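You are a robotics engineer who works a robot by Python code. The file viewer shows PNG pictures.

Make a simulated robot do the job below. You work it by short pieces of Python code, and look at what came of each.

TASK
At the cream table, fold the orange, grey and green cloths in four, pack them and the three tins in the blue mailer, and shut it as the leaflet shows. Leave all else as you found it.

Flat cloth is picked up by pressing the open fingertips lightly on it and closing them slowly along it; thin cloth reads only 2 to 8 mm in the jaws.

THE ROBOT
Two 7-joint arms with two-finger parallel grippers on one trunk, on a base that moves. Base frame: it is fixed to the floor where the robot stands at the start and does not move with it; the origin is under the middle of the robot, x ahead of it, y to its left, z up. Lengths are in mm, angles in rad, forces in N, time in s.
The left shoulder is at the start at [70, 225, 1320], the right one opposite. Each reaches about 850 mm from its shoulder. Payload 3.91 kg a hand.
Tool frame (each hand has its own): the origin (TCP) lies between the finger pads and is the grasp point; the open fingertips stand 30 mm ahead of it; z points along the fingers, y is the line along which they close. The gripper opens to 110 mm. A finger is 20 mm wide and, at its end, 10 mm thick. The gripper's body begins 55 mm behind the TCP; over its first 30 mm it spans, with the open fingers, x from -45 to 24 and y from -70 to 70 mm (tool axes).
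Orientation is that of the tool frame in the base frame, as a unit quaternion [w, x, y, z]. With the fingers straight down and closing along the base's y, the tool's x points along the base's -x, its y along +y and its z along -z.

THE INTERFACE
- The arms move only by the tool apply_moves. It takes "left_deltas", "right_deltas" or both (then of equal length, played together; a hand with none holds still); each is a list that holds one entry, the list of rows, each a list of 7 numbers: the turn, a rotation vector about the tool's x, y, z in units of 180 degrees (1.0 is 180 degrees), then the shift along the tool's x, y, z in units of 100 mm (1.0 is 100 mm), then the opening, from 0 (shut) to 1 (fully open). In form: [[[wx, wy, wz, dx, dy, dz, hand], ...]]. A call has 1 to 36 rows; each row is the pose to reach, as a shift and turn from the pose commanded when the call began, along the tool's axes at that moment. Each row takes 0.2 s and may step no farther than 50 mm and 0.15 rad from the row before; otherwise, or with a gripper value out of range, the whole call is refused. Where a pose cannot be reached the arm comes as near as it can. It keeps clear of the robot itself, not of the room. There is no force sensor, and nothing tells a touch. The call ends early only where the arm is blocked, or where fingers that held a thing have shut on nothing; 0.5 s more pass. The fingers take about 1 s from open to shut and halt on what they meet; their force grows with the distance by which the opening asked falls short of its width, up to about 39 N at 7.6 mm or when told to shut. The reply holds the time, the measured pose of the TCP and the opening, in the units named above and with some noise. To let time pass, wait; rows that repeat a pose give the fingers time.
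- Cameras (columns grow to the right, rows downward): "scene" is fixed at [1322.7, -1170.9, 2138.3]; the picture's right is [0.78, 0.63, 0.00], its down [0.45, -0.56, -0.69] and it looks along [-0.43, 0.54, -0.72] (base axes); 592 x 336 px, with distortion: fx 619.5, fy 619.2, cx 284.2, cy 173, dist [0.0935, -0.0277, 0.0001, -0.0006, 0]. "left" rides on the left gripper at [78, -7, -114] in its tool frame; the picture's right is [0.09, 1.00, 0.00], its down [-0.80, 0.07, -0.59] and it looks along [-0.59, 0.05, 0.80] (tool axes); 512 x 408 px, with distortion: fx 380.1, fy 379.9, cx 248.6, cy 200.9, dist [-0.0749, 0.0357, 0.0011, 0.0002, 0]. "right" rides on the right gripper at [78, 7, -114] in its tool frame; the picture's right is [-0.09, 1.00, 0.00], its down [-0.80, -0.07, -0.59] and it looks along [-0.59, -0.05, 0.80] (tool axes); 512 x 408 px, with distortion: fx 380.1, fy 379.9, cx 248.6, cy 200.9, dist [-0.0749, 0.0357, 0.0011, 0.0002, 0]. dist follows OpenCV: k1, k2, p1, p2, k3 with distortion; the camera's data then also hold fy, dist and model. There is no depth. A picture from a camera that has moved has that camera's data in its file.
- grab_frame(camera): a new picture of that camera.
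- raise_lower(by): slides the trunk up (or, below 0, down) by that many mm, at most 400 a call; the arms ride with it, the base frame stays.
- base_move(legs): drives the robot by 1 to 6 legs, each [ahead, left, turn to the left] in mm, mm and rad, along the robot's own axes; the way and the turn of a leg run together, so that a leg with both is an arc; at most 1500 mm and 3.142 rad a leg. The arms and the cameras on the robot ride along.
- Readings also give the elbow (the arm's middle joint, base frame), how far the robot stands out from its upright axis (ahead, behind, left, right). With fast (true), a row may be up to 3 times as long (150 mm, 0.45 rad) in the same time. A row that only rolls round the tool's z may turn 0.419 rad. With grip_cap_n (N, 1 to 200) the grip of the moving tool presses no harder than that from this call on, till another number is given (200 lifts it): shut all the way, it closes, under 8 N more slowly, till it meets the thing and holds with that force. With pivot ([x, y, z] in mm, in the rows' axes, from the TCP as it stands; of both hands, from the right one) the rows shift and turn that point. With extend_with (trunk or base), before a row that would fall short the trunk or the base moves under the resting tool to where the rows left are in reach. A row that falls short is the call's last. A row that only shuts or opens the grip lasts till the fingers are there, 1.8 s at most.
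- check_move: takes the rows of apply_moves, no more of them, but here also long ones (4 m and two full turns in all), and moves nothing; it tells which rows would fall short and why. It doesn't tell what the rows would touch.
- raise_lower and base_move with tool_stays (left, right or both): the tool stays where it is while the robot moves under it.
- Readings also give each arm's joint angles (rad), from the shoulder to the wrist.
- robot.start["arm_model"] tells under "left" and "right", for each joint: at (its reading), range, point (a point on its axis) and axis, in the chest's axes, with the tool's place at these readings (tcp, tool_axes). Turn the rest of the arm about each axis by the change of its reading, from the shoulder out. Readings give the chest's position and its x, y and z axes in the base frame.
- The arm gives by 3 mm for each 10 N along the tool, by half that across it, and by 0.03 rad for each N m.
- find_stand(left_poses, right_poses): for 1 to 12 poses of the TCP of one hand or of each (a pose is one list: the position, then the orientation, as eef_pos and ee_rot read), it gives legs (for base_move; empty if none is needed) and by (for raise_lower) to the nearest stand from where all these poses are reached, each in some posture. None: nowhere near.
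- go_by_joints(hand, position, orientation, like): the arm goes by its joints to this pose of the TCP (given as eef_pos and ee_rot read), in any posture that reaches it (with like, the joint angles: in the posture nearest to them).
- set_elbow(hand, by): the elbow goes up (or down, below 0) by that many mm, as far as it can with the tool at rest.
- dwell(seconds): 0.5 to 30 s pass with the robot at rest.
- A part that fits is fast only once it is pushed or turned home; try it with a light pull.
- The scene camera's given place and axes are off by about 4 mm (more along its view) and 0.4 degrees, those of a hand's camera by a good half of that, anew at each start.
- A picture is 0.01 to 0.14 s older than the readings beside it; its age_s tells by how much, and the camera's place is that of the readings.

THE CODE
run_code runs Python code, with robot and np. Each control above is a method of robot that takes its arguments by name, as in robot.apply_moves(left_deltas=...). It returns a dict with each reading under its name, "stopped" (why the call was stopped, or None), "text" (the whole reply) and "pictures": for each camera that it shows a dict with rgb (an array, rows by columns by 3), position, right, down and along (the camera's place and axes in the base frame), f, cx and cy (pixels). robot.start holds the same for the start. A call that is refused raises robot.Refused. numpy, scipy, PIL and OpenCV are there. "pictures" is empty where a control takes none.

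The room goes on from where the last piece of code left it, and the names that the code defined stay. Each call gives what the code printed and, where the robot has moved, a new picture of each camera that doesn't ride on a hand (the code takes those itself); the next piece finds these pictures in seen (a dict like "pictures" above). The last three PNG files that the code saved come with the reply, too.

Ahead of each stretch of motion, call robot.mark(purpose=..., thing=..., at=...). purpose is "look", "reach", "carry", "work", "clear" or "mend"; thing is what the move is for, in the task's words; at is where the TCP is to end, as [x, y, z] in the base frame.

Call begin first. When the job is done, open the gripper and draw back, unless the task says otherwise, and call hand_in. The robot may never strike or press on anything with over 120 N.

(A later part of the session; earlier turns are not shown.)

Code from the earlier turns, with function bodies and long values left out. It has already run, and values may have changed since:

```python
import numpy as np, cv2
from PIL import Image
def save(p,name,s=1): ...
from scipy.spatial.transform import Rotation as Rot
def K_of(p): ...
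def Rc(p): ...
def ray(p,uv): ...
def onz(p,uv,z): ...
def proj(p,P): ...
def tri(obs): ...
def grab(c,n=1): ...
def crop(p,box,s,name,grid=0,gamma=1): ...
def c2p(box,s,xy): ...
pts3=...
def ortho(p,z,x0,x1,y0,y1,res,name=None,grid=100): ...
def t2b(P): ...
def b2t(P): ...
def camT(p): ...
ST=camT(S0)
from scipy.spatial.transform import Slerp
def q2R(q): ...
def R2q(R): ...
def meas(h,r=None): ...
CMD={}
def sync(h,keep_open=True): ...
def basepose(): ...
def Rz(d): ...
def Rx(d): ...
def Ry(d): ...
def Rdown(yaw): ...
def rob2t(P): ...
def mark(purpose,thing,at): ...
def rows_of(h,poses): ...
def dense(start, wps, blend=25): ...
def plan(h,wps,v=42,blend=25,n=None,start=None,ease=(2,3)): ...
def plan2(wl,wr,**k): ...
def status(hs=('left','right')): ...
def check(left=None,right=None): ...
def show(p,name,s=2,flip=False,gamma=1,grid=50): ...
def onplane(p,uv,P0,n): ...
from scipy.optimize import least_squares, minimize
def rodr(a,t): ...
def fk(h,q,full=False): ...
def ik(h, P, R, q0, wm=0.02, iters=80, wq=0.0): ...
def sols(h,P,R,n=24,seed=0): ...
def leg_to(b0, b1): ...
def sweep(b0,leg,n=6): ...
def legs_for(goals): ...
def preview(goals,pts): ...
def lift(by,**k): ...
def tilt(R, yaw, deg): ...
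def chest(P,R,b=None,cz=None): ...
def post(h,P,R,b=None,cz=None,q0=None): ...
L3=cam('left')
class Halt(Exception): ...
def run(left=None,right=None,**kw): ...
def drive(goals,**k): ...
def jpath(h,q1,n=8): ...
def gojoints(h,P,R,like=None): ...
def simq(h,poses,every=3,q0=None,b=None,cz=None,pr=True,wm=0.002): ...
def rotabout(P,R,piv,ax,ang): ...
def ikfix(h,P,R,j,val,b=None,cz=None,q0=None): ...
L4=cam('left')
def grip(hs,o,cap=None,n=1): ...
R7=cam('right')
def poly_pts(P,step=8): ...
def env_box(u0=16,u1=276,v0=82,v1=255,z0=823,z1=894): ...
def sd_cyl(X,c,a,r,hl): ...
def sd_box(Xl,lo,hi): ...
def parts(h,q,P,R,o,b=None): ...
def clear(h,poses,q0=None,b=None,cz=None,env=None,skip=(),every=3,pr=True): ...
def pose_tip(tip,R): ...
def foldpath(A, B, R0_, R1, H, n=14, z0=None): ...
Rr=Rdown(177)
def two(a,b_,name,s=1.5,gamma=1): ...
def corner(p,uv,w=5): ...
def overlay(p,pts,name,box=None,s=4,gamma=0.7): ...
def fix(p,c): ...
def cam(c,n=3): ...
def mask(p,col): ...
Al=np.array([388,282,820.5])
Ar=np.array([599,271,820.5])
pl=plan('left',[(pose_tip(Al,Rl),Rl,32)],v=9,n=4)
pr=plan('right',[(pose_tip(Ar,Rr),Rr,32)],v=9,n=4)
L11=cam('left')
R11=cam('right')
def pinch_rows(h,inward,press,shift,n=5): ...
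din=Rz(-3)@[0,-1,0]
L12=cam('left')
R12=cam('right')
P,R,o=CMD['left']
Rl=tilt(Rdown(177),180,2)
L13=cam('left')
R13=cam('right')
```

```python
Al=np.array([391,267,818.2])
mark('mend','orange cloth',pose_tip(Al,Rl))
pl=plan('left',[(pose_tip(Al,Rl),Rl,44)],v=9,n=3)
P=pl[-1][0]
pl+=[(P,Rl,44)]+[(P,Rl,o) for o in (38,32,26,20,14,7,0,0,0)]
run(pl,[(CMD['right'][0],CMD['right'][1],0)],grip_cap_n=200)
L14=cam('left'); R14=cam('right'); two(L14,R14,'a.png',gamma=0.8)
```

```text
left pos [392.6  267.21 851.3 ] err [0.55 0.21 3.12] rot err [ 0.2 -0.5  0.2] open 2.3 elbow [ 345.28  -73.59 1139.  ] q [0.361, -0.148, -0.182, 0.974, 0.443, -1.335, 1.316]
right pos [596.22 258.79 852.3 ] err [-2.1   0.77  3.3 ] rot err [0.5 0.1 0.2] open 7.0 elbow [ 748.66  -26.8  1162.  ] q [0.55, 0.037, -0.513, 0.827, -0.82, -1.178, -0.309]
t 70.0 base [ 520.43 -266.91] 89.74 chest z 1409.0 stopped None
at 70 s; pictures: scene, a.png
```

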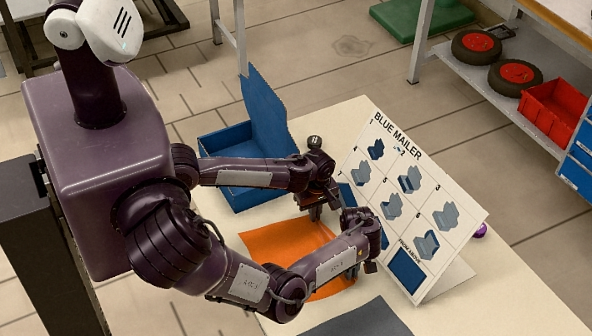

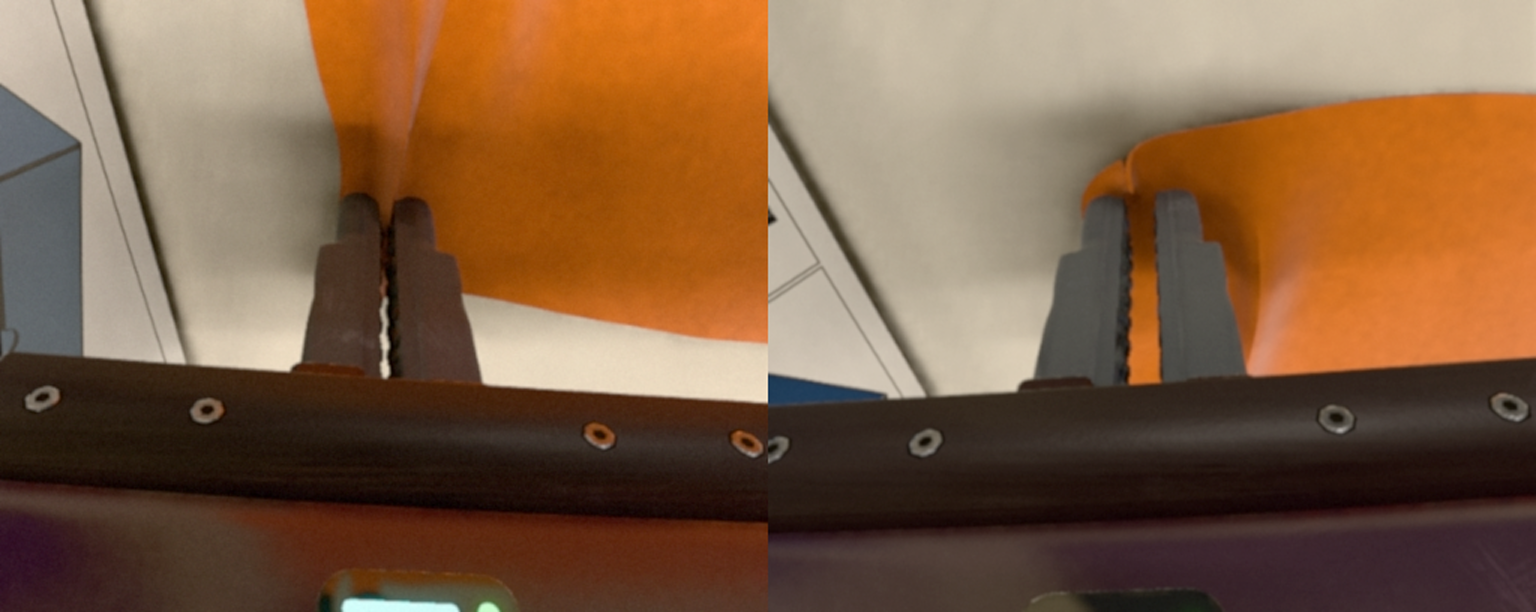

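```python
obsP=[[347.6,40,821.7],[363,303,821.7],[623,291.5,821.7],onz(R7,corner(R7,(278,63)),821.7)]
obsU=[corner(ST,(np.array(q)+.5)/3-.5,3) for q in [(699,712),(963,623),(1102,837),(1141,885)]]
obsP.append(tri([(fix(L3,'left'),(267,191)),(fix(L4 if False else L3,'left'),(267,191))][:1]+[(ST,(314.5,139.5))])[0]); obsU.append((314.5,139.5))
obsP=obsP[:4];obsU=obsU[:4]
print(np.array(obsP),np.array(obsU))
def adj(p,x):
    q=dict(p); M=Rot.from_rotvec(x[3:]).as_matrix(); q['position']=p['position']+x[:3]
    for k in ['right','down','along']: q[k]=M@p[k]
    return q
s=least_squares(lambda x:np.r_[(proj(adj(ST,x),obsP)-np.array(obsU)).ravel()/0.5,x[:3]/4,x[3:]/0.007],np.zeros(6),x_scale=[4,4,4,.007,.007,.007])
SX=s.x; print(SX[:3],np.degrees(SX[3:]),s.fun[:8]*0.5)
def cam(c,n=3):
    p=camT(grab(c,n)); return adj(p,SX) if c=='scene' else fix(p,c)
STc=adj(ST,SX)
for k,v in pts3.items(): print(k,onz(STc,(np.array(v)+.5)/3-.5,821))
S4=cam('scene',4); ortho(S4,822,280,720,-40,340,0.5,'a.png',grid=20);
```

```text
[[347.6   40.   821.7 ]
 [363.   303.   821.7 ]
 [623.   291.5  821.7 ]
 [674.75 293.51 821.7 ]] [[232.07 237.1 ]
 [320.21 206.97]
 [366.89 278.91]
 [379.41 294.25]]
[ 3.4  -1.35  2.05] [-0.13 -0.27 -0.13] [-0.62  0.    0.23 -0.27  0.41 -0.01 -0.02  0.29]
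tab_nl [  5.92  -0.57 821.  ]
tab_nr [  5.01 673.09 821.  ]
tab_l_far [645.92  -1.34 821.  ]
tab_r_far [976.5  673.06 821.  ]
box_fr [283.81  83.45 821.  ]
box_br [284.9  257.65 821.  ]
box_fl [ 24.36  82.08 821.  ]
or1 [348.26  43.19 821.  ]
or2 [364.78 302.74 821.  ]
or3 [621.72 291.49 821.  ]
or4 [607.4  30.6 821. ]
gr1 [675.39 294.97 821.  ]
tin1 [136.79 407.5  821.  ]
tin2 [633.59 635.69 821.  ]
lf1 [324.23 332.05 821.  ]
lf2 [741.95 355.24 821.  ]
lf3 [733.35 543.24 821.  ]
at 70 s; pictures: a.png
```

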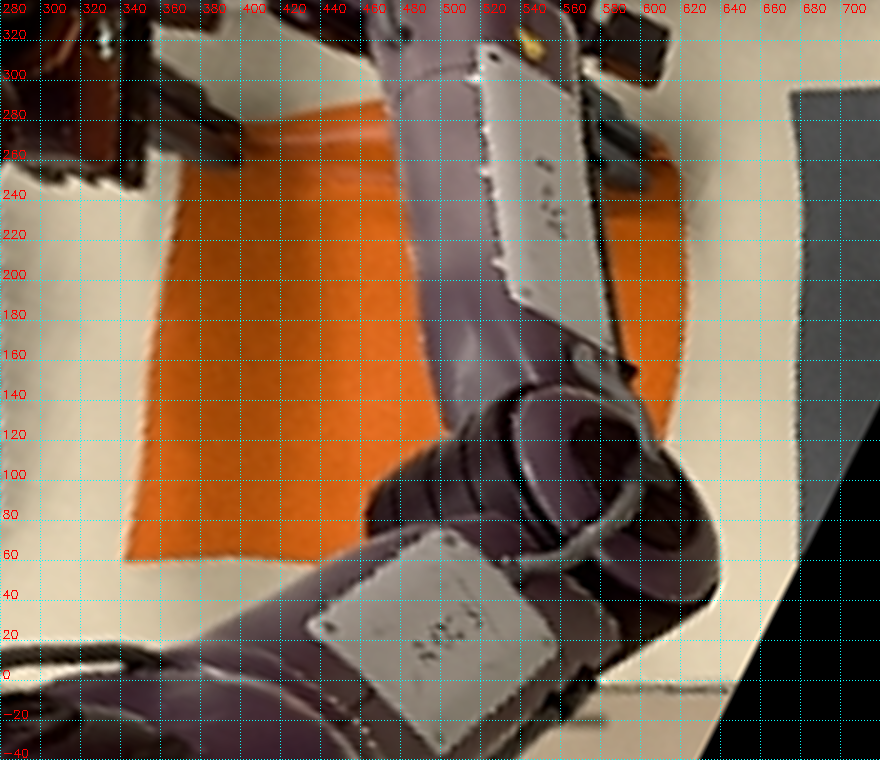

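```python
def tipof(h): return CMD[h][0]+30*CMD[h][1][:,2]
Bl=np.array([369,108,842.]);Br=np.array([580,72,842.])
Rl1=tilt(Rz(-2)@CMD['left'][1],85,45); Rr1=tilt(Rz(-2)@CMD['right'][1],85,45)
fl=plan('left',foldpath(tipof('left'),Bl,CMD['left'][1],Rl1,55),v=25,n=16,blend=8)
fr=plan('right',foldpath(tipof('right'),Br,CMD['right'][1],Rr1,65),v=25,n=16,blend=8)
clear('left',fl,every=4);clear('right',fr,every=4); check(fl,fr)
mark('work','orange cloth',fr[-1][0])
run(fl,fr)
L15=cam('left'); R15=cam('right'); two(L15,R15,'a.png',gamma=0.8)
```

```text
0 [392. 264. 855.] [ 0.35 -0.14 -0.21  0.99  0.45 -1.34  1.33] e 0.0 m 0.26
   4 [386. 218. 901.] [ 0.04 -0.04 -0.32  1.51  0.52 -1.34  1.32] e 0.0 m 0.36
   8 [378. 160. 913.] [-0.31  0.01 -0.32  1.83  0.45 -1.04  1.36] e 0.0 m 0.41
   12 [370. 103. 889.] [-0.59  0.1  -0.32  1.89  0.32 -0.57  1.52] e 0.0 m 0.5
   15 [368.  87. 863.] [-0.61  0.15 -0.35  1.8   0.32 -0.39  1.59] e 0.0 m 0.54
left rows 16 clear {'box': (54.8, 'body', 15), 'lid': (18.0, 'j6', 1), 'leaf': (53.7, 'f-', 0)} min margin 0.26 max err 0.0 j6min -1.39
   0 [598. 255. 856.] [ 0.53  0.05 -0.5   0.86 -0.84 -1.19 -0.3 ] e 0.0 m 0.45
   4 [593. 206. 908.] [ 0.27  0.19 -0.54  1.43 -0.89 -1.32 -0.11] e 0.0 m 0.58
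   8 [586. 134. 923.] [ 0.35  0.59 -1.17  1.83 -0.35 -1.26  0.06] e 0.0 m 0.68
   12 [580.  67. 892.] [ 0.92  0.43 -2.28  1.81  0.44 -1.38  0.27] e 0.0 m 0.28
   15 [578.  51. 863.] [ 0.92  0.28 -2.46  1.69  0.54 -1.42  0.38] e 0.0 m 0.11
right rows 16 clear {'box': (261.3, 'body', 15), 'lid': (219.8, 'j6', 0), 'leaf': (74.1, 'f-', 0)} min margin 0.11 max err 0.0 j6min -1.42
every row is in reach
STOPPED time_s: 72.4
left_eef_pos: [652.8, -390.6, 911.7]
left_ee_rot: [-0.254, 0.937, -0.234, 0.049]
left_opening: 2.3
left_joint angles: [-0.417, -0.059, -0.258, 1.887, 0.403, -0.925, 1.29]
left_elbow: [418.0, -772.0, 1128.0]
right_eef_pos: [829.1, -501.3, 921.4]
right_ee_rot: [-0.26, 0.934, -0.237, 0.066]
right_opening: 0.0
right_joint angles: [0.543, 0.63, -1.501, 1.874, -0.141, -1.279, 0.136]
right_elbow: [1051.0, -801.0, 1192.0]
left joints allow a turn about the tool's z of: [6.283, -0.175]
right joints allow a turn about the tool's z of: [4.363, -4.887]
trunk travel left (down, up): [-904.0, 36.0]
robot x, y, heading: [615.3, -824.2, 1.143]
stands out: [440.0, 260.0, 280.0, 450.0]
chest position: [617.4, -823.7, 1409.0]
chest axes: [[0.4149, 0.9098, -0.0015], [-0.9098, 0.4149, 0.0004], [0.001, 0.0012, 1.0]]
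stopped in row 11 (right hand): the held thing left the tool; the commanded pose is now the measured one
left pos [376.55 143.83 911.7 ] err [0. 0. 0.] rot err [0. 0. 0.] open 2.3 elbow [ 319.1  -300.35 1128.  ] q [-0.417, -0.059, -0.258, 1.887, 0.403, -0.925, 1.29]
right pos [582.76 115.31 921.4 ] err [0. 0. 0.] rot err [0. 0. 0.] open 0.0 elbow [ 908.17  -66.82 1192.  ] q [0.543, 0.63, -1.501, 1.874, -0.141, -1.279, 0.136]
t 72.4 base [ 520.43 -266.91] 89.74 chest z 1409.0 stopped stopped in row 11 (right hand): the held thing left the tool; the commanded pose is now the measured one
Traceback (most recent call last):
  File "code44", line 9, in <module>
    run(fl,fr)
    ~~~^^^^^^^
  File "code10", line 6, in run
    if r['stopped']: raise Halt(r['stopped'])
                     ^^^^^^^^^^^^^^^^^^^^^^^^
Halt: stopped in row 11 (right hand): the held thing left the tool; the commanded pose is now the measured one
at 73 s; pictures: scene
```

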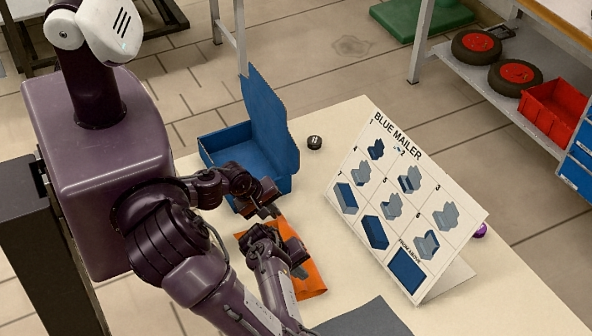

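```python
L15=cam('left'); R15=cam('right'); two(L15,R15,'a.png',gamma=0.8)
S4=cam('scene',4); crop(S4,(215,180,365,330),6,'b.png',gamma=0.8)
ortho(R15,824,300,700,-20,300,0.5,'c.png',grid=20);
```

```text
at 73 s; pictures: a.png, b.png, c.png
```

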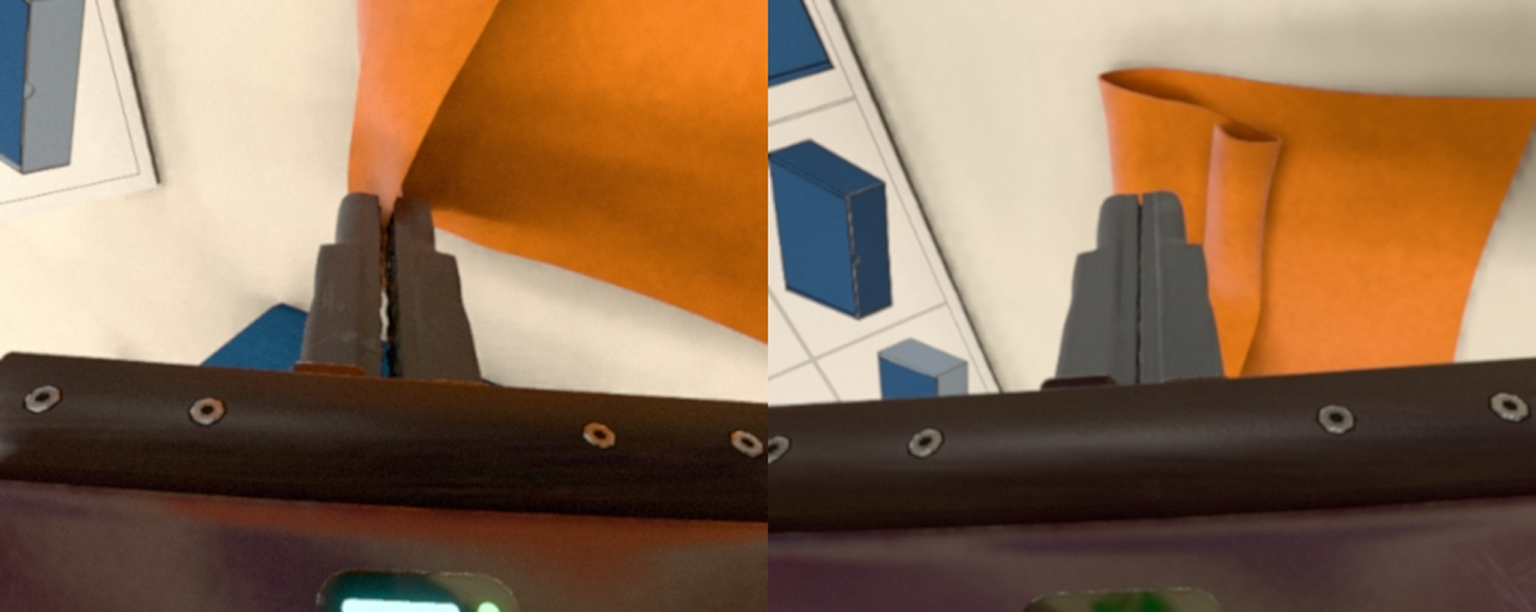

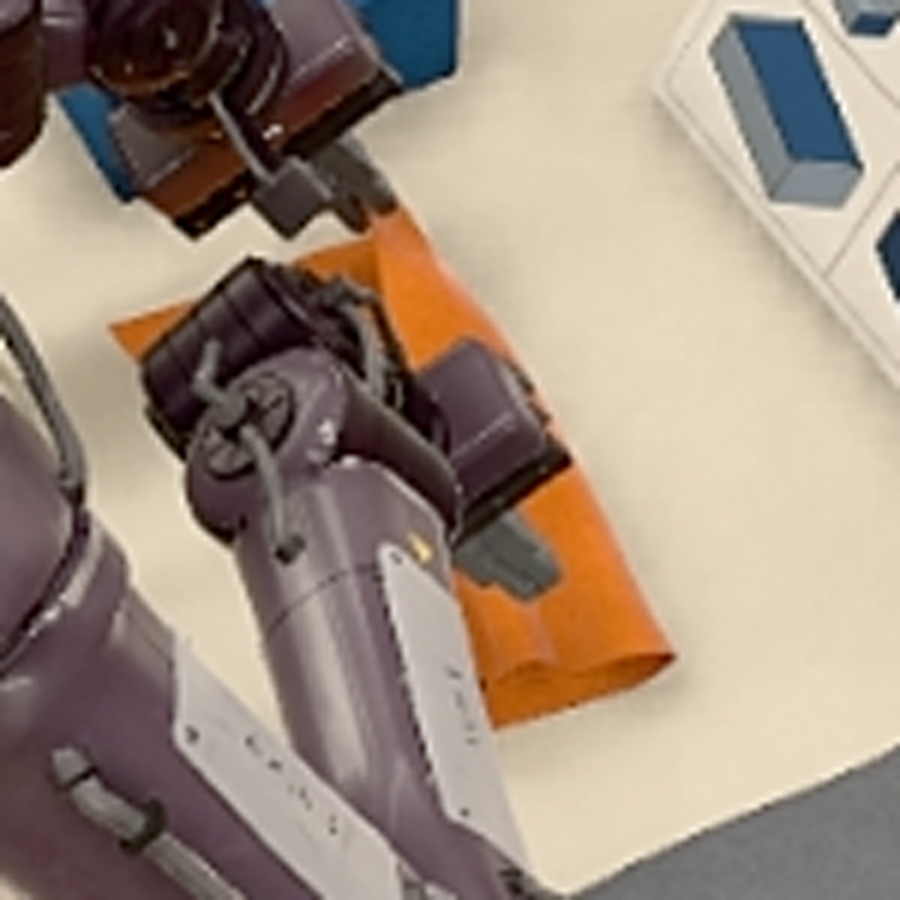

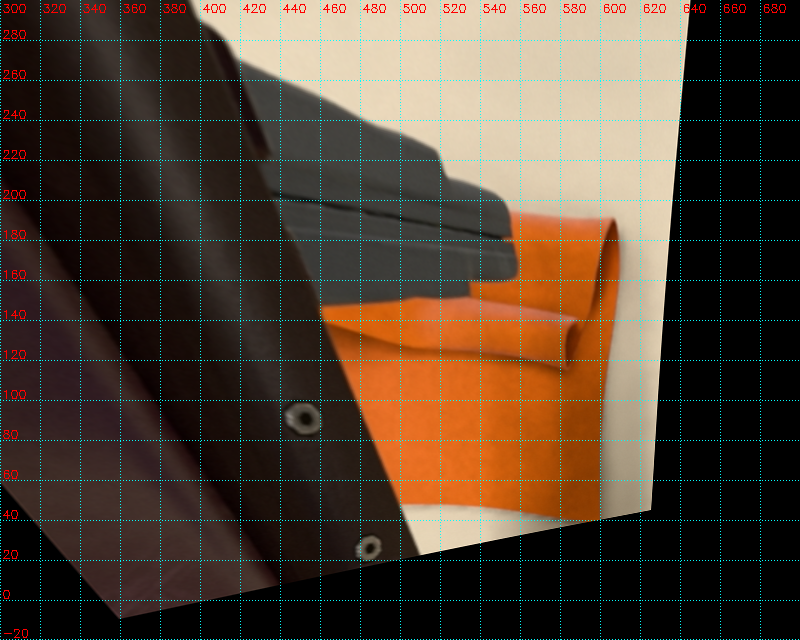

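```python
R15=cam('right',8); S4=cam('scene',10)
crop(R15,(200,30,380,130),7,'a.png',grid=10,gamma=0.8)
crop(S4,(280,265,335,310),14,'b.png',grid=5,gamma=0.8)
```

```text
at 73 s; pictures: a.png, b.png
```

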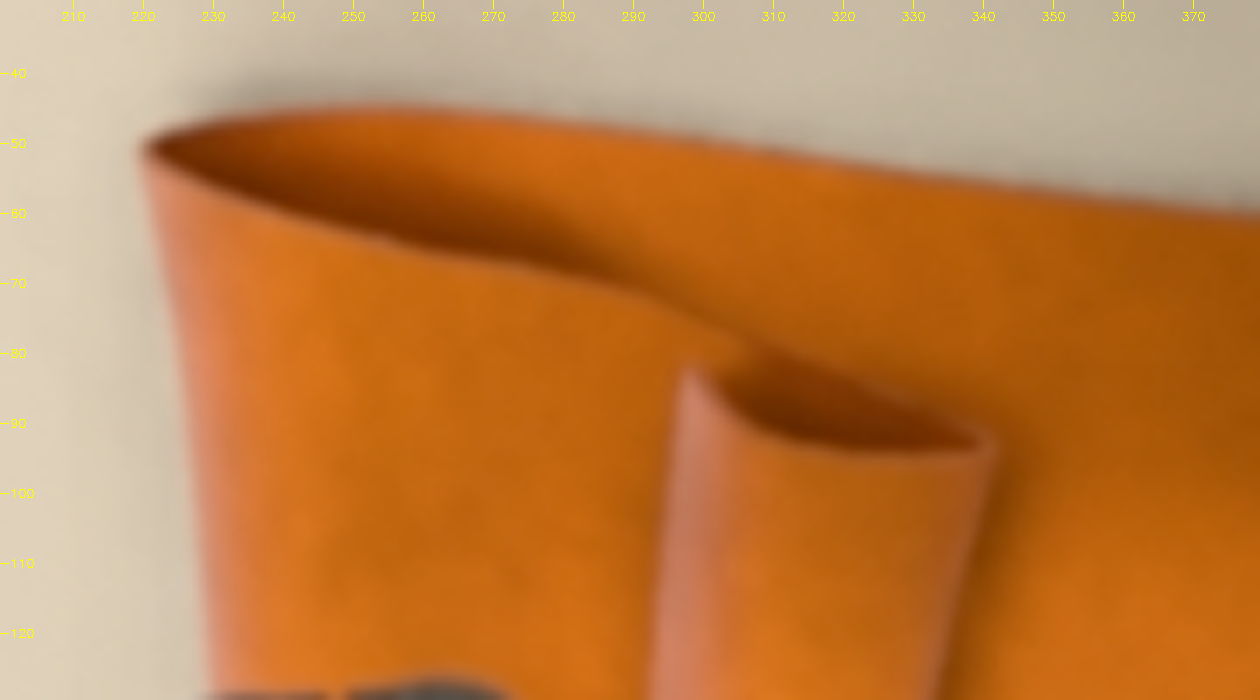

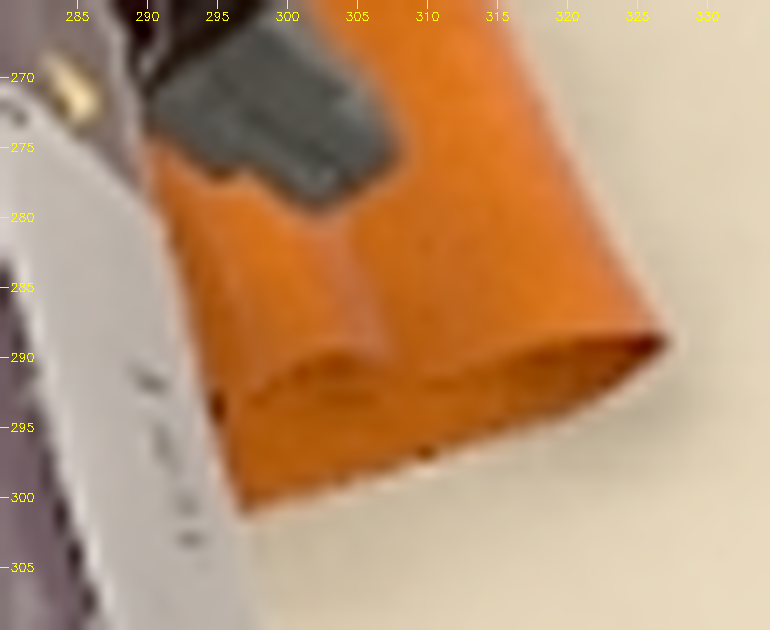

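```python
print('apex',tri([(R15,(220,51)),(S4,(327,289))]),'tip',tri([(R15,(298,81)),(S4,(307.5,291))]),'crease',tri([(R15,(341,93)),(S4,(296,294))]))
NL=onz(S4,corner(S4,(233.5,234.7),3),821.7); print(NL)
CMD['left'][2]=0; CMD['right'][2]=0
Bl=NL+[26,49,0]; Bl[2]=842
fl=plan('left',[(pose_tip((tipof('left')+Bl)/2+[0,-4,6],Rl1),Slerp([0,1],Rot.from_matrix([CMD['left'][1],Rl1]))(0.6).as_matrix()),(pose_tip(Bl,Rl1),Rl1)],v=22,blend=15)
clear('left',fl)
mark('work','orange cloth',fl[-1][0])
run(fl)
L16=cam('left'); R16=cam('right'); two(L16,R16,'a.png',gamma=0.8)
ortho(R16,826,300,700,-20,300,0.5,'c.png',grid=20);
```

```text
apex (array([609.71, 182.02, 834.98]), array([0.5, 0.5])) tip (array([591.63, 137.34, 831.21]), array([0.2, 0.2])) crease (array([591.61, 106.82, 842.99]), array([2., 2.]))
[338.37  47.4  821.7 ]
   0 [375. 136. 908.] [-0.45 -0.04 -0.28  1.89  0.39 -0.87  1.32] e 0.0 m 0.36
   3 [367.  88. 877.] [-0.64  0.05 -0.27  1.86  0.27 -0.48  1.49] e 0.0 m 0.45
   5 [364.  75. 863.] [-0.67  0.09 -0.28  1.82  0.27 -0.36  1.54] e 0.0 m 0.48
left rows 6 clear {'box': (56.3, 'body', 5), 'lid': (100.4, 'body', 0), 'leaf': (179.5, 'f-', 0)} min margin 0.36 max err 0.0 j6min -0.87
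left pos [363.75  75.34 863.3 ] err [0.18 0.11 0.06] rot err [ 0.2 -0.1  0.2] open 2.3 elbow [ 304.95 -373.62 1167.  ] q [-0.696, -0.017, -0.188, 1.824, 0.178, -0.335, 1.456]
t 74.2 base [ 520.39 -266.82] 89.74 chest z 1409.0 stopped None
at 74 s; pictures: scene, a.png, c.png
```

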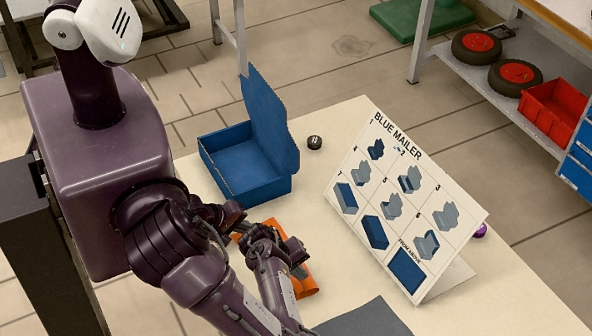

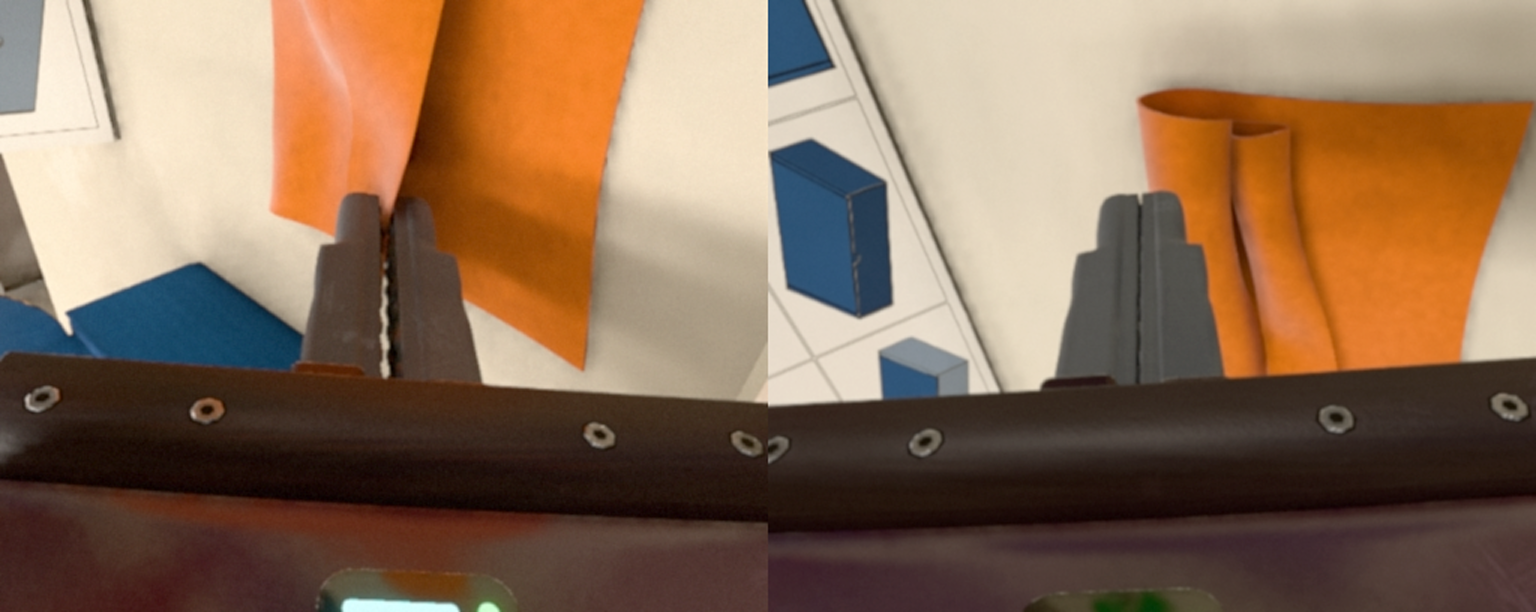

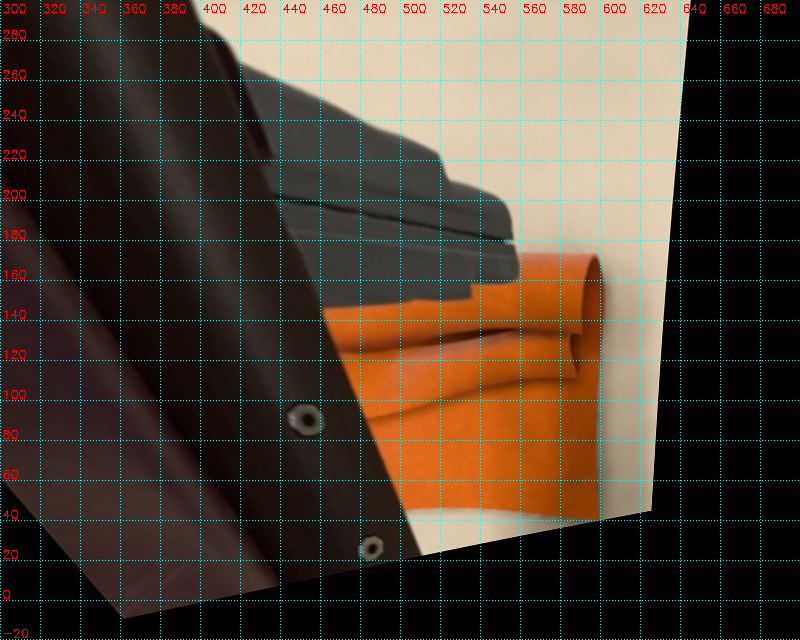

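```python
R16=cam('right',12); S5=cam('scene',10)
crop(R16,(235,40,385,130),9,'a.png',grid=10,gamma=0.7)
crop(S5,(280,265,335,310),14,'b.png',grid=5,gamma=0.8)
```

```text
at 74 s; pictures: a.png, b.png
```

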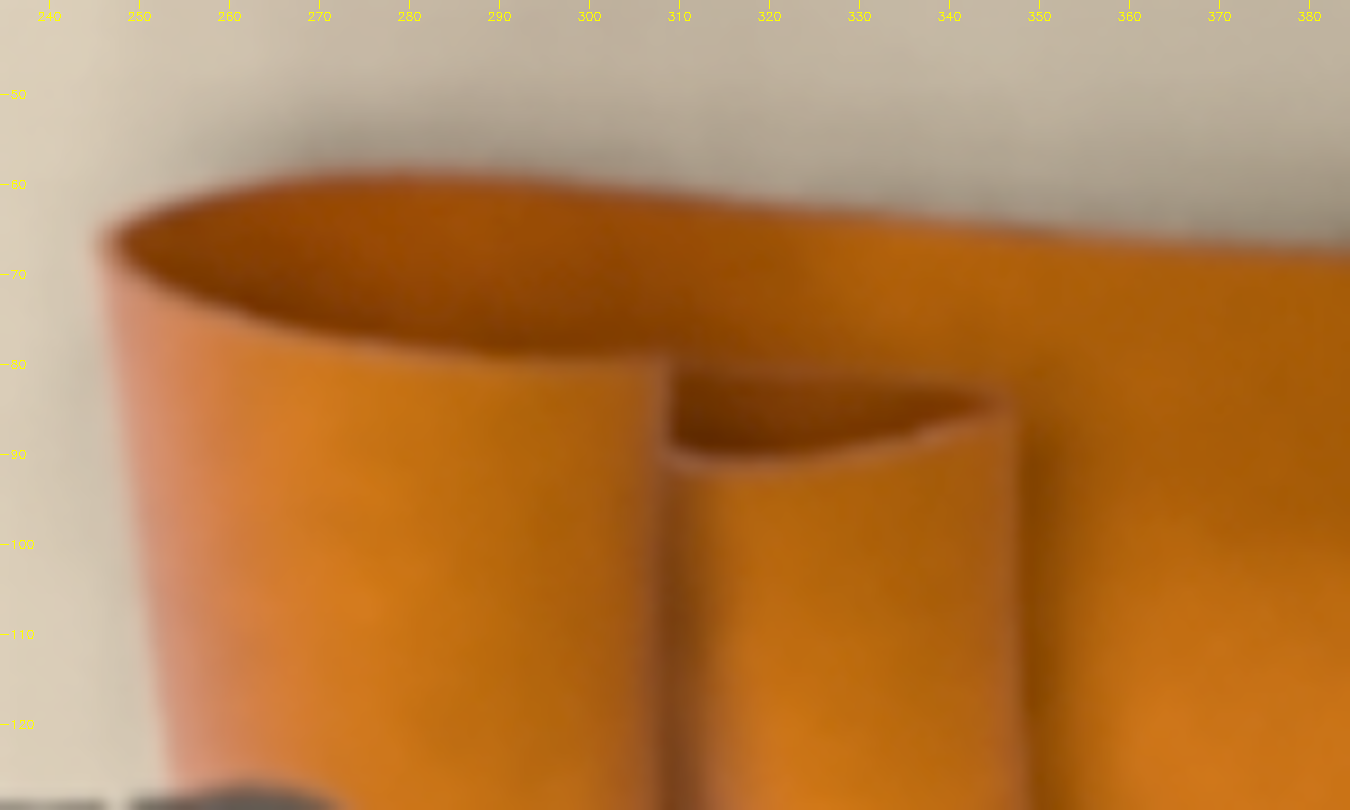

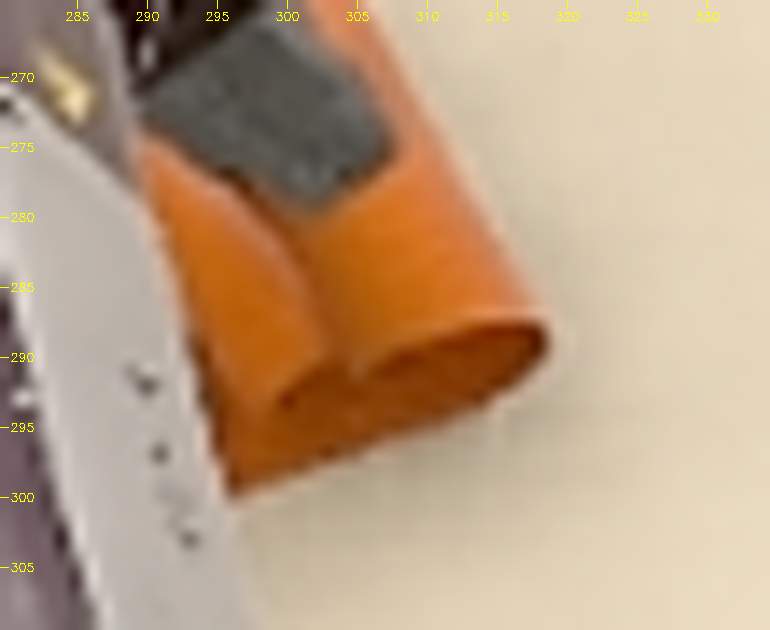

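```python
Rr=Rdown(180)
Ar=np.array([571,117,824.0])
pr=plan('right',[(pose_tip(Ar+[0,0,28],Rr),Rr,42),(pose_tip(Ar,Rr),Rr,42)],v=25,blend=10)
clear('right',pr,every=2)
mark('mend','orange cloth',pr[-1][0])
run(right=pr)
R17=cam('right')
P=CMD['right'][0]
run(right=[(P,Rr,o) for o in (35,28,21,14,7,0,0,0)])
R18=cam('right'); two(R17,R18,'a.png',gamma=0.8)
```

```text
0 [582. 115. 919.] [ 0.48  0.63 -1.41  1.87 -0.21 -1.26  0.12] e 0.0 m 0.65
   2 [579. 116. 909.] [ 0.25  0.52 -1.04  1.8  -0.52 -1.27  0.07] e 0.0 m 0.72
   4 [576. 116. 897.] [ 0.12  0.33 -0.72  1.68 -0.8  -1.32 -0.  ] e 0.0 m 0.66
   6 [572. 117. 886.] [ 0.07  0.11 -0.47  1.53 -1.   -1.44 -0.1 ] e 0.0 m 0.47
   8 [571. 117. 860.] [ 0.11  0.11 -0.49  1.41 -0.95 -1.38 -0.14] e 0.0 m 0.51
   9 [571. 117. 854.] [ 0.12  0.12 -0.52  1.4  -0.93 -1.36 -0.15] e 0.0 m 0.52
right rows 10 clear {'box': (250.4, 'body', 9), 'lid': (219.2, 'body', 9), 'leaf': (189.9, 'f-', 9)} min margin 0.46 max err 0.0 j6min -1.44
right pos [570.9  117.53 854.8 ] err [-0.1   0.53  0.8 ] rot err [0.2 0.  0. ] open 41.9 elbow [ 773.   -144.15 1115.  ] q [0.124, 0.119, -0.527, 1.4, -0.918, -1.365, -0.152]
t 76.6 base [ 520.43 -266.91] 89.74 chest z 1409.1 stopped None
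right pos [570.68 117.54 855.1 ] err [-0.32  0.54  1.1 ] rot err [ 0.1 -0.1  0. ] open 8.1 elbow [ 772.09 -144.57 1115.  ] q [0.124, 0.117, -0.525, 1.4, -0.92, -1.368, -0.152]
t 84.6 base [ 520.43 -266.91] 89.74 chest z 1409.0 stopped None
at 85 s; pictures: scene, a.png
```

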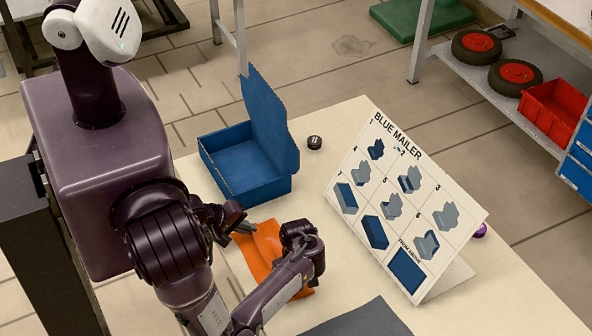

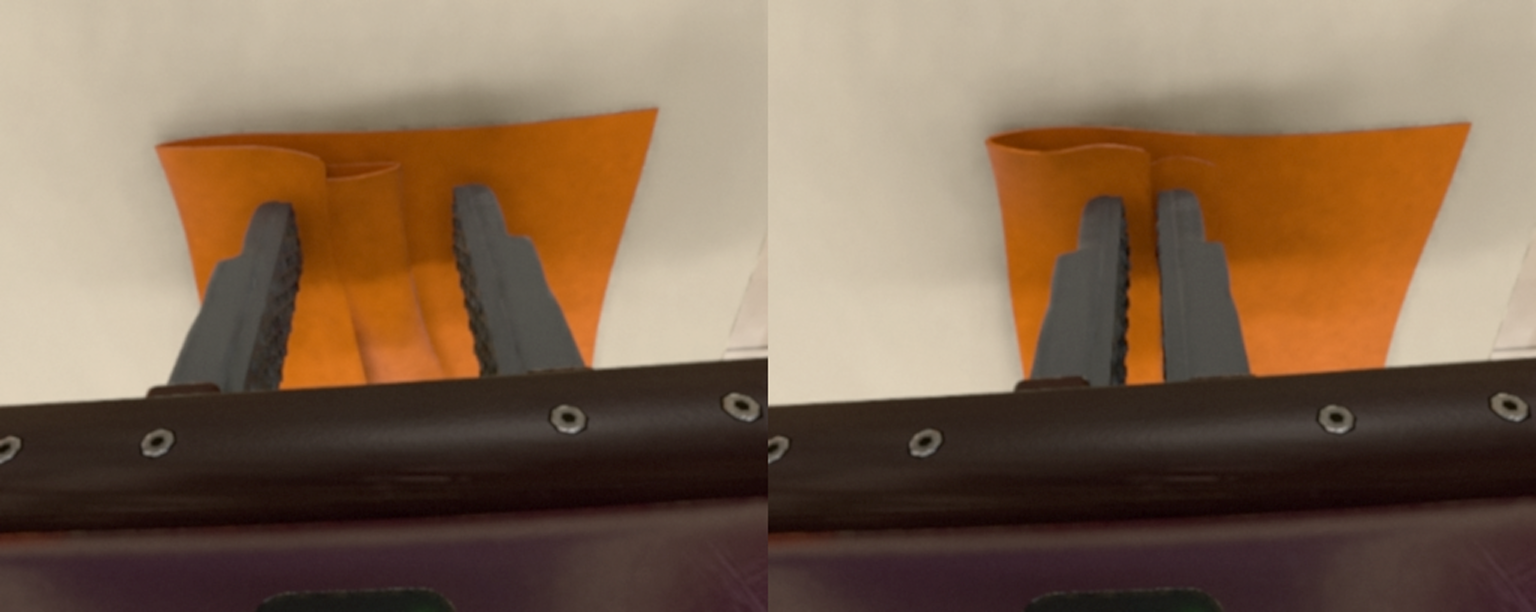

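```python
P=CMD['right'][0]
pr=plan('right',[(P+[2,-12,5],),(P+[4,-30,8],)],v=10,blend=5)
mark('mend','orange cloth',pr[-1][0])
try: run(right=pr)
except Halt as e: print(e)
R19=cam('right'); L19=cam('left'); two(L19,R19,'a.png',gamma=0.8)
```

```text
right pos [574.26  87.68 863.3 ] err [-0.74  0.68  1.3 ] rot err [ 0.1  0.  -0.1] open 2.1 elbow [ 778.53 -173.47 1111.  ] q [0.028, 0.136, -0.506, 1.524, -0.955, -1.41, -0.119]
t 86.2 base [ 520.39 -266.82] 89.74 chest z 1409.0 stopped None
at 86 s; pictures: scene, a.png
```

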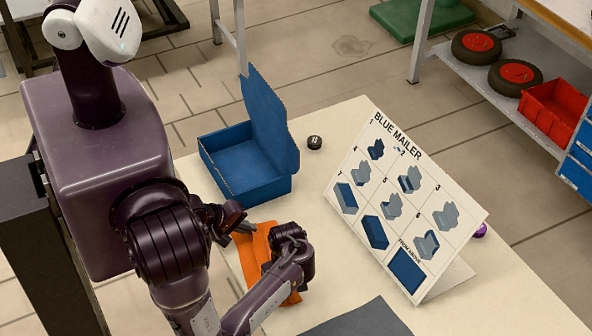

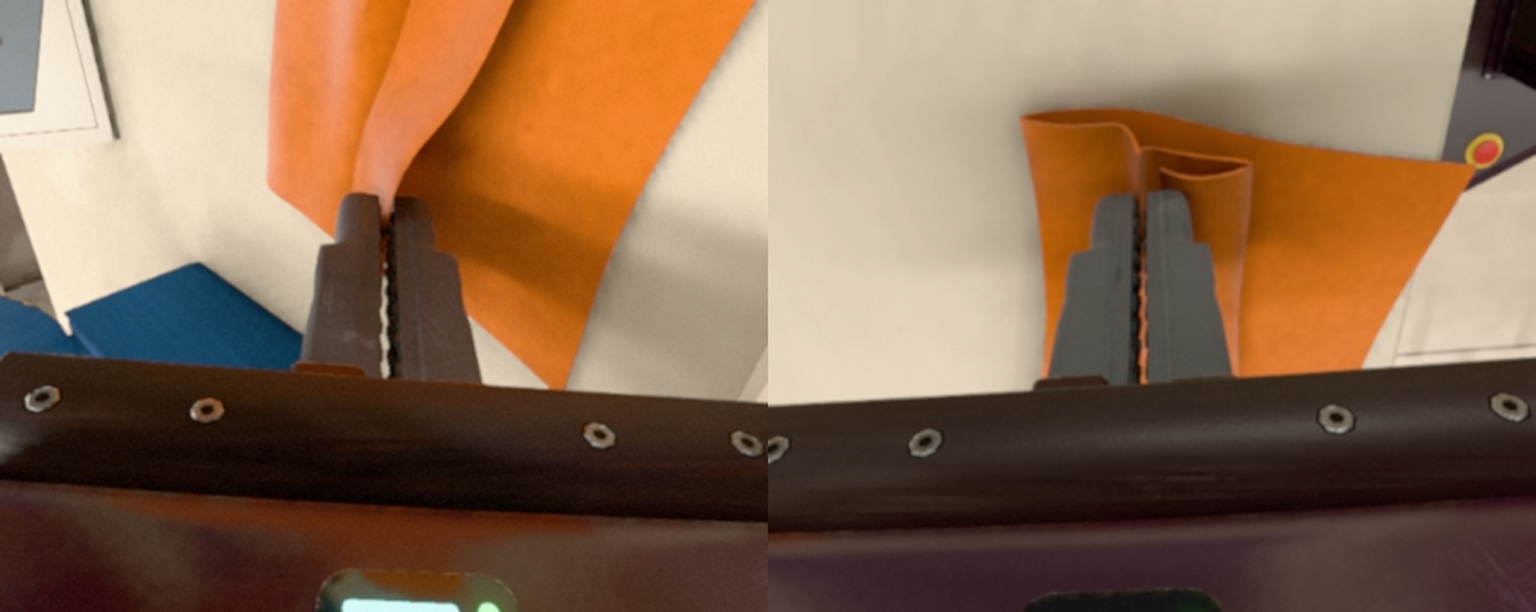

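```python
S6=cam('scene',6)
a=ortho(R19,824,480,660,-30,170,0.25,None,grid=20); b_=ortho(L19,822,300,480,-30,170,0.25,None,grid=20)
Image.fromarray(np.hstack([b_,a])).save('a.png')
ortho(S6,822,280,680,-40,240,0.4,'b.png',grid=20);
```

```text
at 86 s; pictures: a.png, b.png
```

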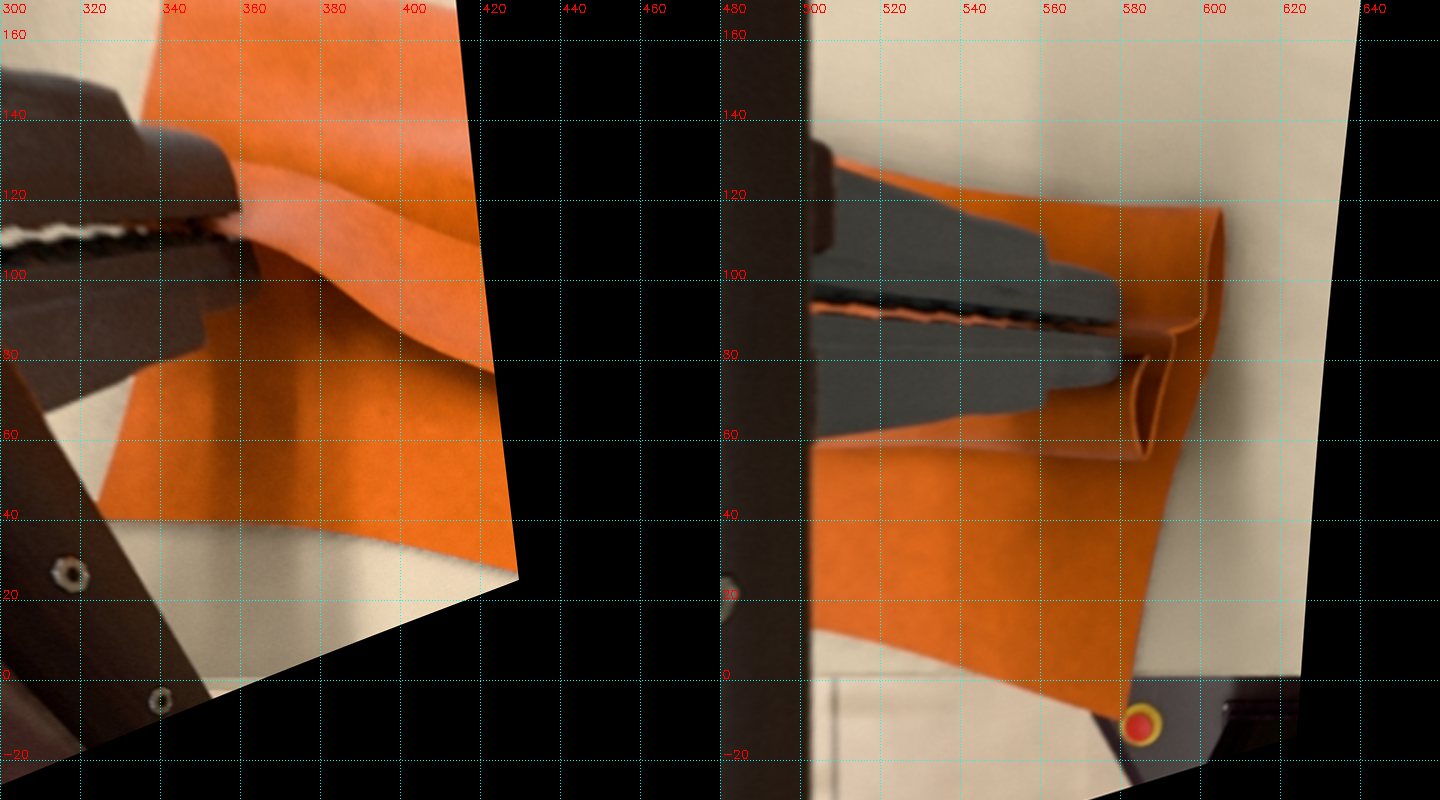

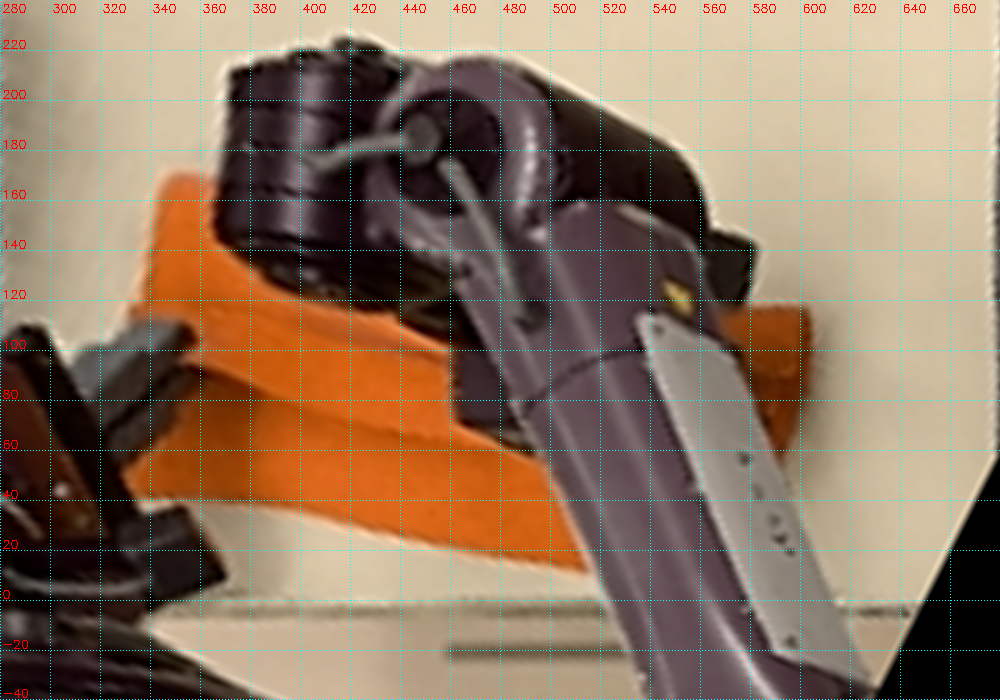

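```python
status()
def pairR(th,lean_l=0,lean_r=None,fwd=0):
    # hands on a line of direction th, cameras outward, wrists leaning outward; fwd leans the fingers toward th+90
    lean_r=lean_l if lean_r is None else lean_r
    return tilt(tilt(Rdown(th),th,lean_l),th+90,fwd), tilt(tilt(Rdown(th+180),th+180,lean_r),th+90,fwd)
Rl,Rr=pairR(-11)
PL,RL0,_=CMD['left']; PR,RR0,_=CMD['right']
pl=[(PL+[0,-0.5,0.5],RL0,14),(PL+[0,-2,2],RL0,22)]
pl+=plan('left',[(PL+[0,-25,22],RL0,24),([385,95,915],tilt(Rdown(100),90,20),40),(pose_tip([368,142,885],Rl),Rl,46)],start=list(pl[-1]),blend=25)
pr=[(PR+[0,0,0.5],RR0,12),(PR+[0,0,2],RR0,22)]
pr+=plan('right',[(PR+[0,0,35],RR0,26),(pose_tip([580,102,875],Rr),Rr,46)],start=list(pr[-1]),blend=15,v=20)
ql=clear('left',pl,every=3); qr=clear('right',pr,every=3); check(pl,pr)
```

```text
left pos [363.18  75.63 862.8 ] err [-0.39  0.4  -0.44] rot err [ 0.2 -0.1  0.2] open 2.3 elbow [ 304.95 -373.62 1166.  ] q [-0.695, -0.017, -0.188, 1.822, 0.176, -0.337, 1.457]
right pos [574.26  87.68 863.3 ] err [-0.74  0.68  1.3 ] rot err [ 0.1  0.  -0.1] open 2.1 elbow [ 778.53 -173.47 1111.  ] q [0.028, 0.136, -0.506, 1.524, -0.955, -1.41, -0.119]
t 86.2 base [ 520.39 -266.82] 89.74 chest z 1409.0 stopped None
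   0 [364.  75. 864.] [-0.69 -0.01 -0.21  1.82  0.2  -0.34  1.46] e 0.0 m 0.4
   3 [365.  54. 887.] [-0.77  0.09 -0.27  1.95  0.25 -0.41  1.41] e 0.0 m 0.38
   6 [371.  67. 896.] [-0.66  0.24 -0.35  1.99  0.24 -0.67  1.19] e 0.0 m 0.49
   9 [378.  80. 905.] [-0.51  0.36 -0.44  2.01  0.2  -0.94  0.98] e 0.0 m 0.51
   12 [384.  93. 914.] [-0.32  0.43 -0.54  1.98  0.1  -1.19  0.81] e 0.0 m 0.53
   15 [382. 104. 915.] [-0.31  0.33 -0.36  1.95 -0.29 -1.24  0.58] e 0.0 m 0.56
   18 [378. 113. 915.] [-0.26  0.2  -0.19  1.88 -0.68 -1.3   0.34] e 0.0 m 0.6
   21 [375. 123. 915.] [-0.16  0.07 -0.06  1.78 -1.   -1.41  0.08] e 0.0 m 0.47
   24 [371. 133. 915.] [-0.06 -0.03  0.04  1.67 -1.19 -1.55 -0.24] e 0.0 m 0.27
   27 [368. 141. 915.] [-0.   -0.08  0.06  1.61 -1.21 -1.65 -0.58] e 0.0 m 0.26
   28 [368. 142. 915.] [-0.   -0.07  0.06  1.6  -1.18 -1.65 -0.64] e 0.0 m 0.29
left rows 29 clear {'box': (56.8, 'body', 0), 'lid': (64.0, 'body', 28), 'leaf': (163.2, 'f+', 28)} min margin 0.24 max err 0.0 j6min -1.65
   0 [575.  87. 863.] [ 0.02  0.14 -0.5   1.52 -0.95 -1.4  -0.13] e 0.0 m 0.51
   3 [575.  87. 884.] [-0.03  0.07 -0.4   1.59 -1.   -1.5  -0.17] e 0.0 m 0.47
   6 [579.  98. 903.] [-0.06  0.   -0.32  1.64 -0.94 -1.59 -0.18] e 0.0 m 0.41
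   8 [580. 102. 905.] [-0.06 -0.   -0.31  1.64 -0.89 -1.59 -0.18] e 0.0 m 0.4
right rows 9 clear {'box': (255.1, 'body', 0), 'lid': (235.9, 'body', 0), 'leaf': (209.1, 'f-', 8)} min margin 0.4 max err 0.0 j6min -1.59
Traceback (most recent call last):
  File "code52", line 13, in <module>
    ql=clear('left',pl,every=3); qr=clear('right',pr,every=3); check(pl,pr)
                                                               ~~~~~^^^^^^^
  File "code6", line 89, in check
    r=robot.check_move(**a); print(r['text'])
Refused: give rows for one hand, or as many for the one as for the other
at 86 s; pictures: none, as the robot has not moved
```

```python
_check=check
def check(left=None,right=None):
    if left and right:
        n=max(len(left),len(right)); left=list(left)+[left[-1]]*(n-len(left)); right=list(right)+[right[-1]]*(n-len(right))
    _check(left,right)
Rl,Rr=pairR(-11,0,0,12)
pl=[(PL+[0,-0.5,0.5],RL0,14),(PL+[0,-2,2],RL0,22)]
pl+=plan('left',[(PL+[0,-25,22],RL0,24),([385,95,900],tilt(Rdown(100),90,25),40),(pose_tip([368,135,868],Rl),Rl,46)],start=list(pl[-1]),blend=25)
pr=[(PR+[0,0,0.5],RR0,12),(PR+[0,0,2],RR0,22)]
Rr=Rdown(169)
pr+=plan('right',[(PR+[0,0,30],RR0,26),(pose_tip([580,102,868],Rr),Rr,46)],start=list(pr[-1]),blend=15,v=20)
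ql=clear('left',pl,every=4); qr=clear('right',pr,every=4); check(pl,pr)
mark('mend','orange cloth',pl[-1][0])
run(pl,pr)
L20=cam('left'); R20=cam('right'); two(L20,R20,'a.png',gamma=0.8)
a=ortho(R20,826,460,660,-30,200,0.3,None,grid=20); b_=ortho(L20,826,290,490,-30,200,0.3,None,grid=20)
Image.fromarray(np.hstack([b_,a])).save('b.png')
```

```text
0 [364.  75. 864.] [-0.69 -0.01 -0.21  1.82  0.2  -0.34  1.46] e 0.0 m 0.4
   4 [367.  58. 888.] [-0.74  0.14 -0.3   1.95  0.27 -0.47  1.33] e 0.0 m 0.42
   8 [376.  76. 894.] [-0.57  0.31 -0.43  1.97  0.3  -0.77  1.  ] e 0.0 m 0.54
   12 [384.  93. 899.] [-0.34  0.45 -0.61  1.94  0.31 -1.05  0.69] e 0.0 m 0.57
   16 [380. 104. 899.] [-0.28  0.5  -0.53  1.93 -0.1  -1.09  0.49] e 0.0 m 0.58
   20 [375. 113. 899.] [-0.18  0.52 -0.47  1.88 -0.52 -1.09  0.29] e 0.0 m 0.63
   24 [370. 122. 898.] [-0.03  0.53 -0.49  1.8  -0.85 -1.09  0.07] e 0.0 m 0.61
   28 [367. 129. 897.] [ 0.08  0.54 -0.56  1.74 -1.02 -1.08 -0.11] e 0.0 m 0.45
left rows 29 clear {'box': (56.8, 'body', 0), 'lid': (86.1, 'body', 28), 'leaf': (167.1, 'f+', 28)} min margin 0.38 max err 0.0 j6min -1.09
   0 [575.  87. 863.] [ 0.02  0.14 -0.5   1.52 -0.95 -1.4  -0.13] e 0.0 m 0.51
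   4 [577.  93. 894.] [-0.05  0.03 -0.35  1.61 -0.98 -1.55 -0.17] e 0.0 m 0.44
   7 [580. 102. 898.] [-0.05  0.02 -0.33  1.62 -0.9  -1.57 -0.16] e 0.0 m 0.42
right rows 8 clear {'box': (255.1, 'body', 0), 'lid': (235.9, 'body', 0), 'leaf': (207.5, 'f-', 7)} min margin 0.42 max err 0.0 j6min -1.57
left hand would fall short: row 28, 29 (row 28: the arm would meet the robot's body; short by 0.0 mm and 0.873 rad; another posture of the arm reaches the last pose; with extend_with the robot looks for a place from which the rows are in reach)
left pos [365.78 129.77 897.  ] err [-1.03  0.89 -0.34] rot err [ 0. -0.  0.] open 46.3 elbow [ 163.03 -175.42 1141.  ] q [0.009, 0.494, -0.459, 1.754, -0.981, -1.126, -0.234]
right pos [578.74 102.31 898.  ] err [-1.26  0.31 -0.  ] rot err [ 0.1 -0.1  0.1] open 47.1 elbow [ 745.2  -189.58 1109.  ] q [-0.031, 0.016, -0.339, 1.607, -0.974, -1.569, -0.072]
t 92.8 base [ 520.43 -266.91] 89.74 chest z 1409.1 stopped None
at 93 s; pictures: scene, a.png, b.png
```

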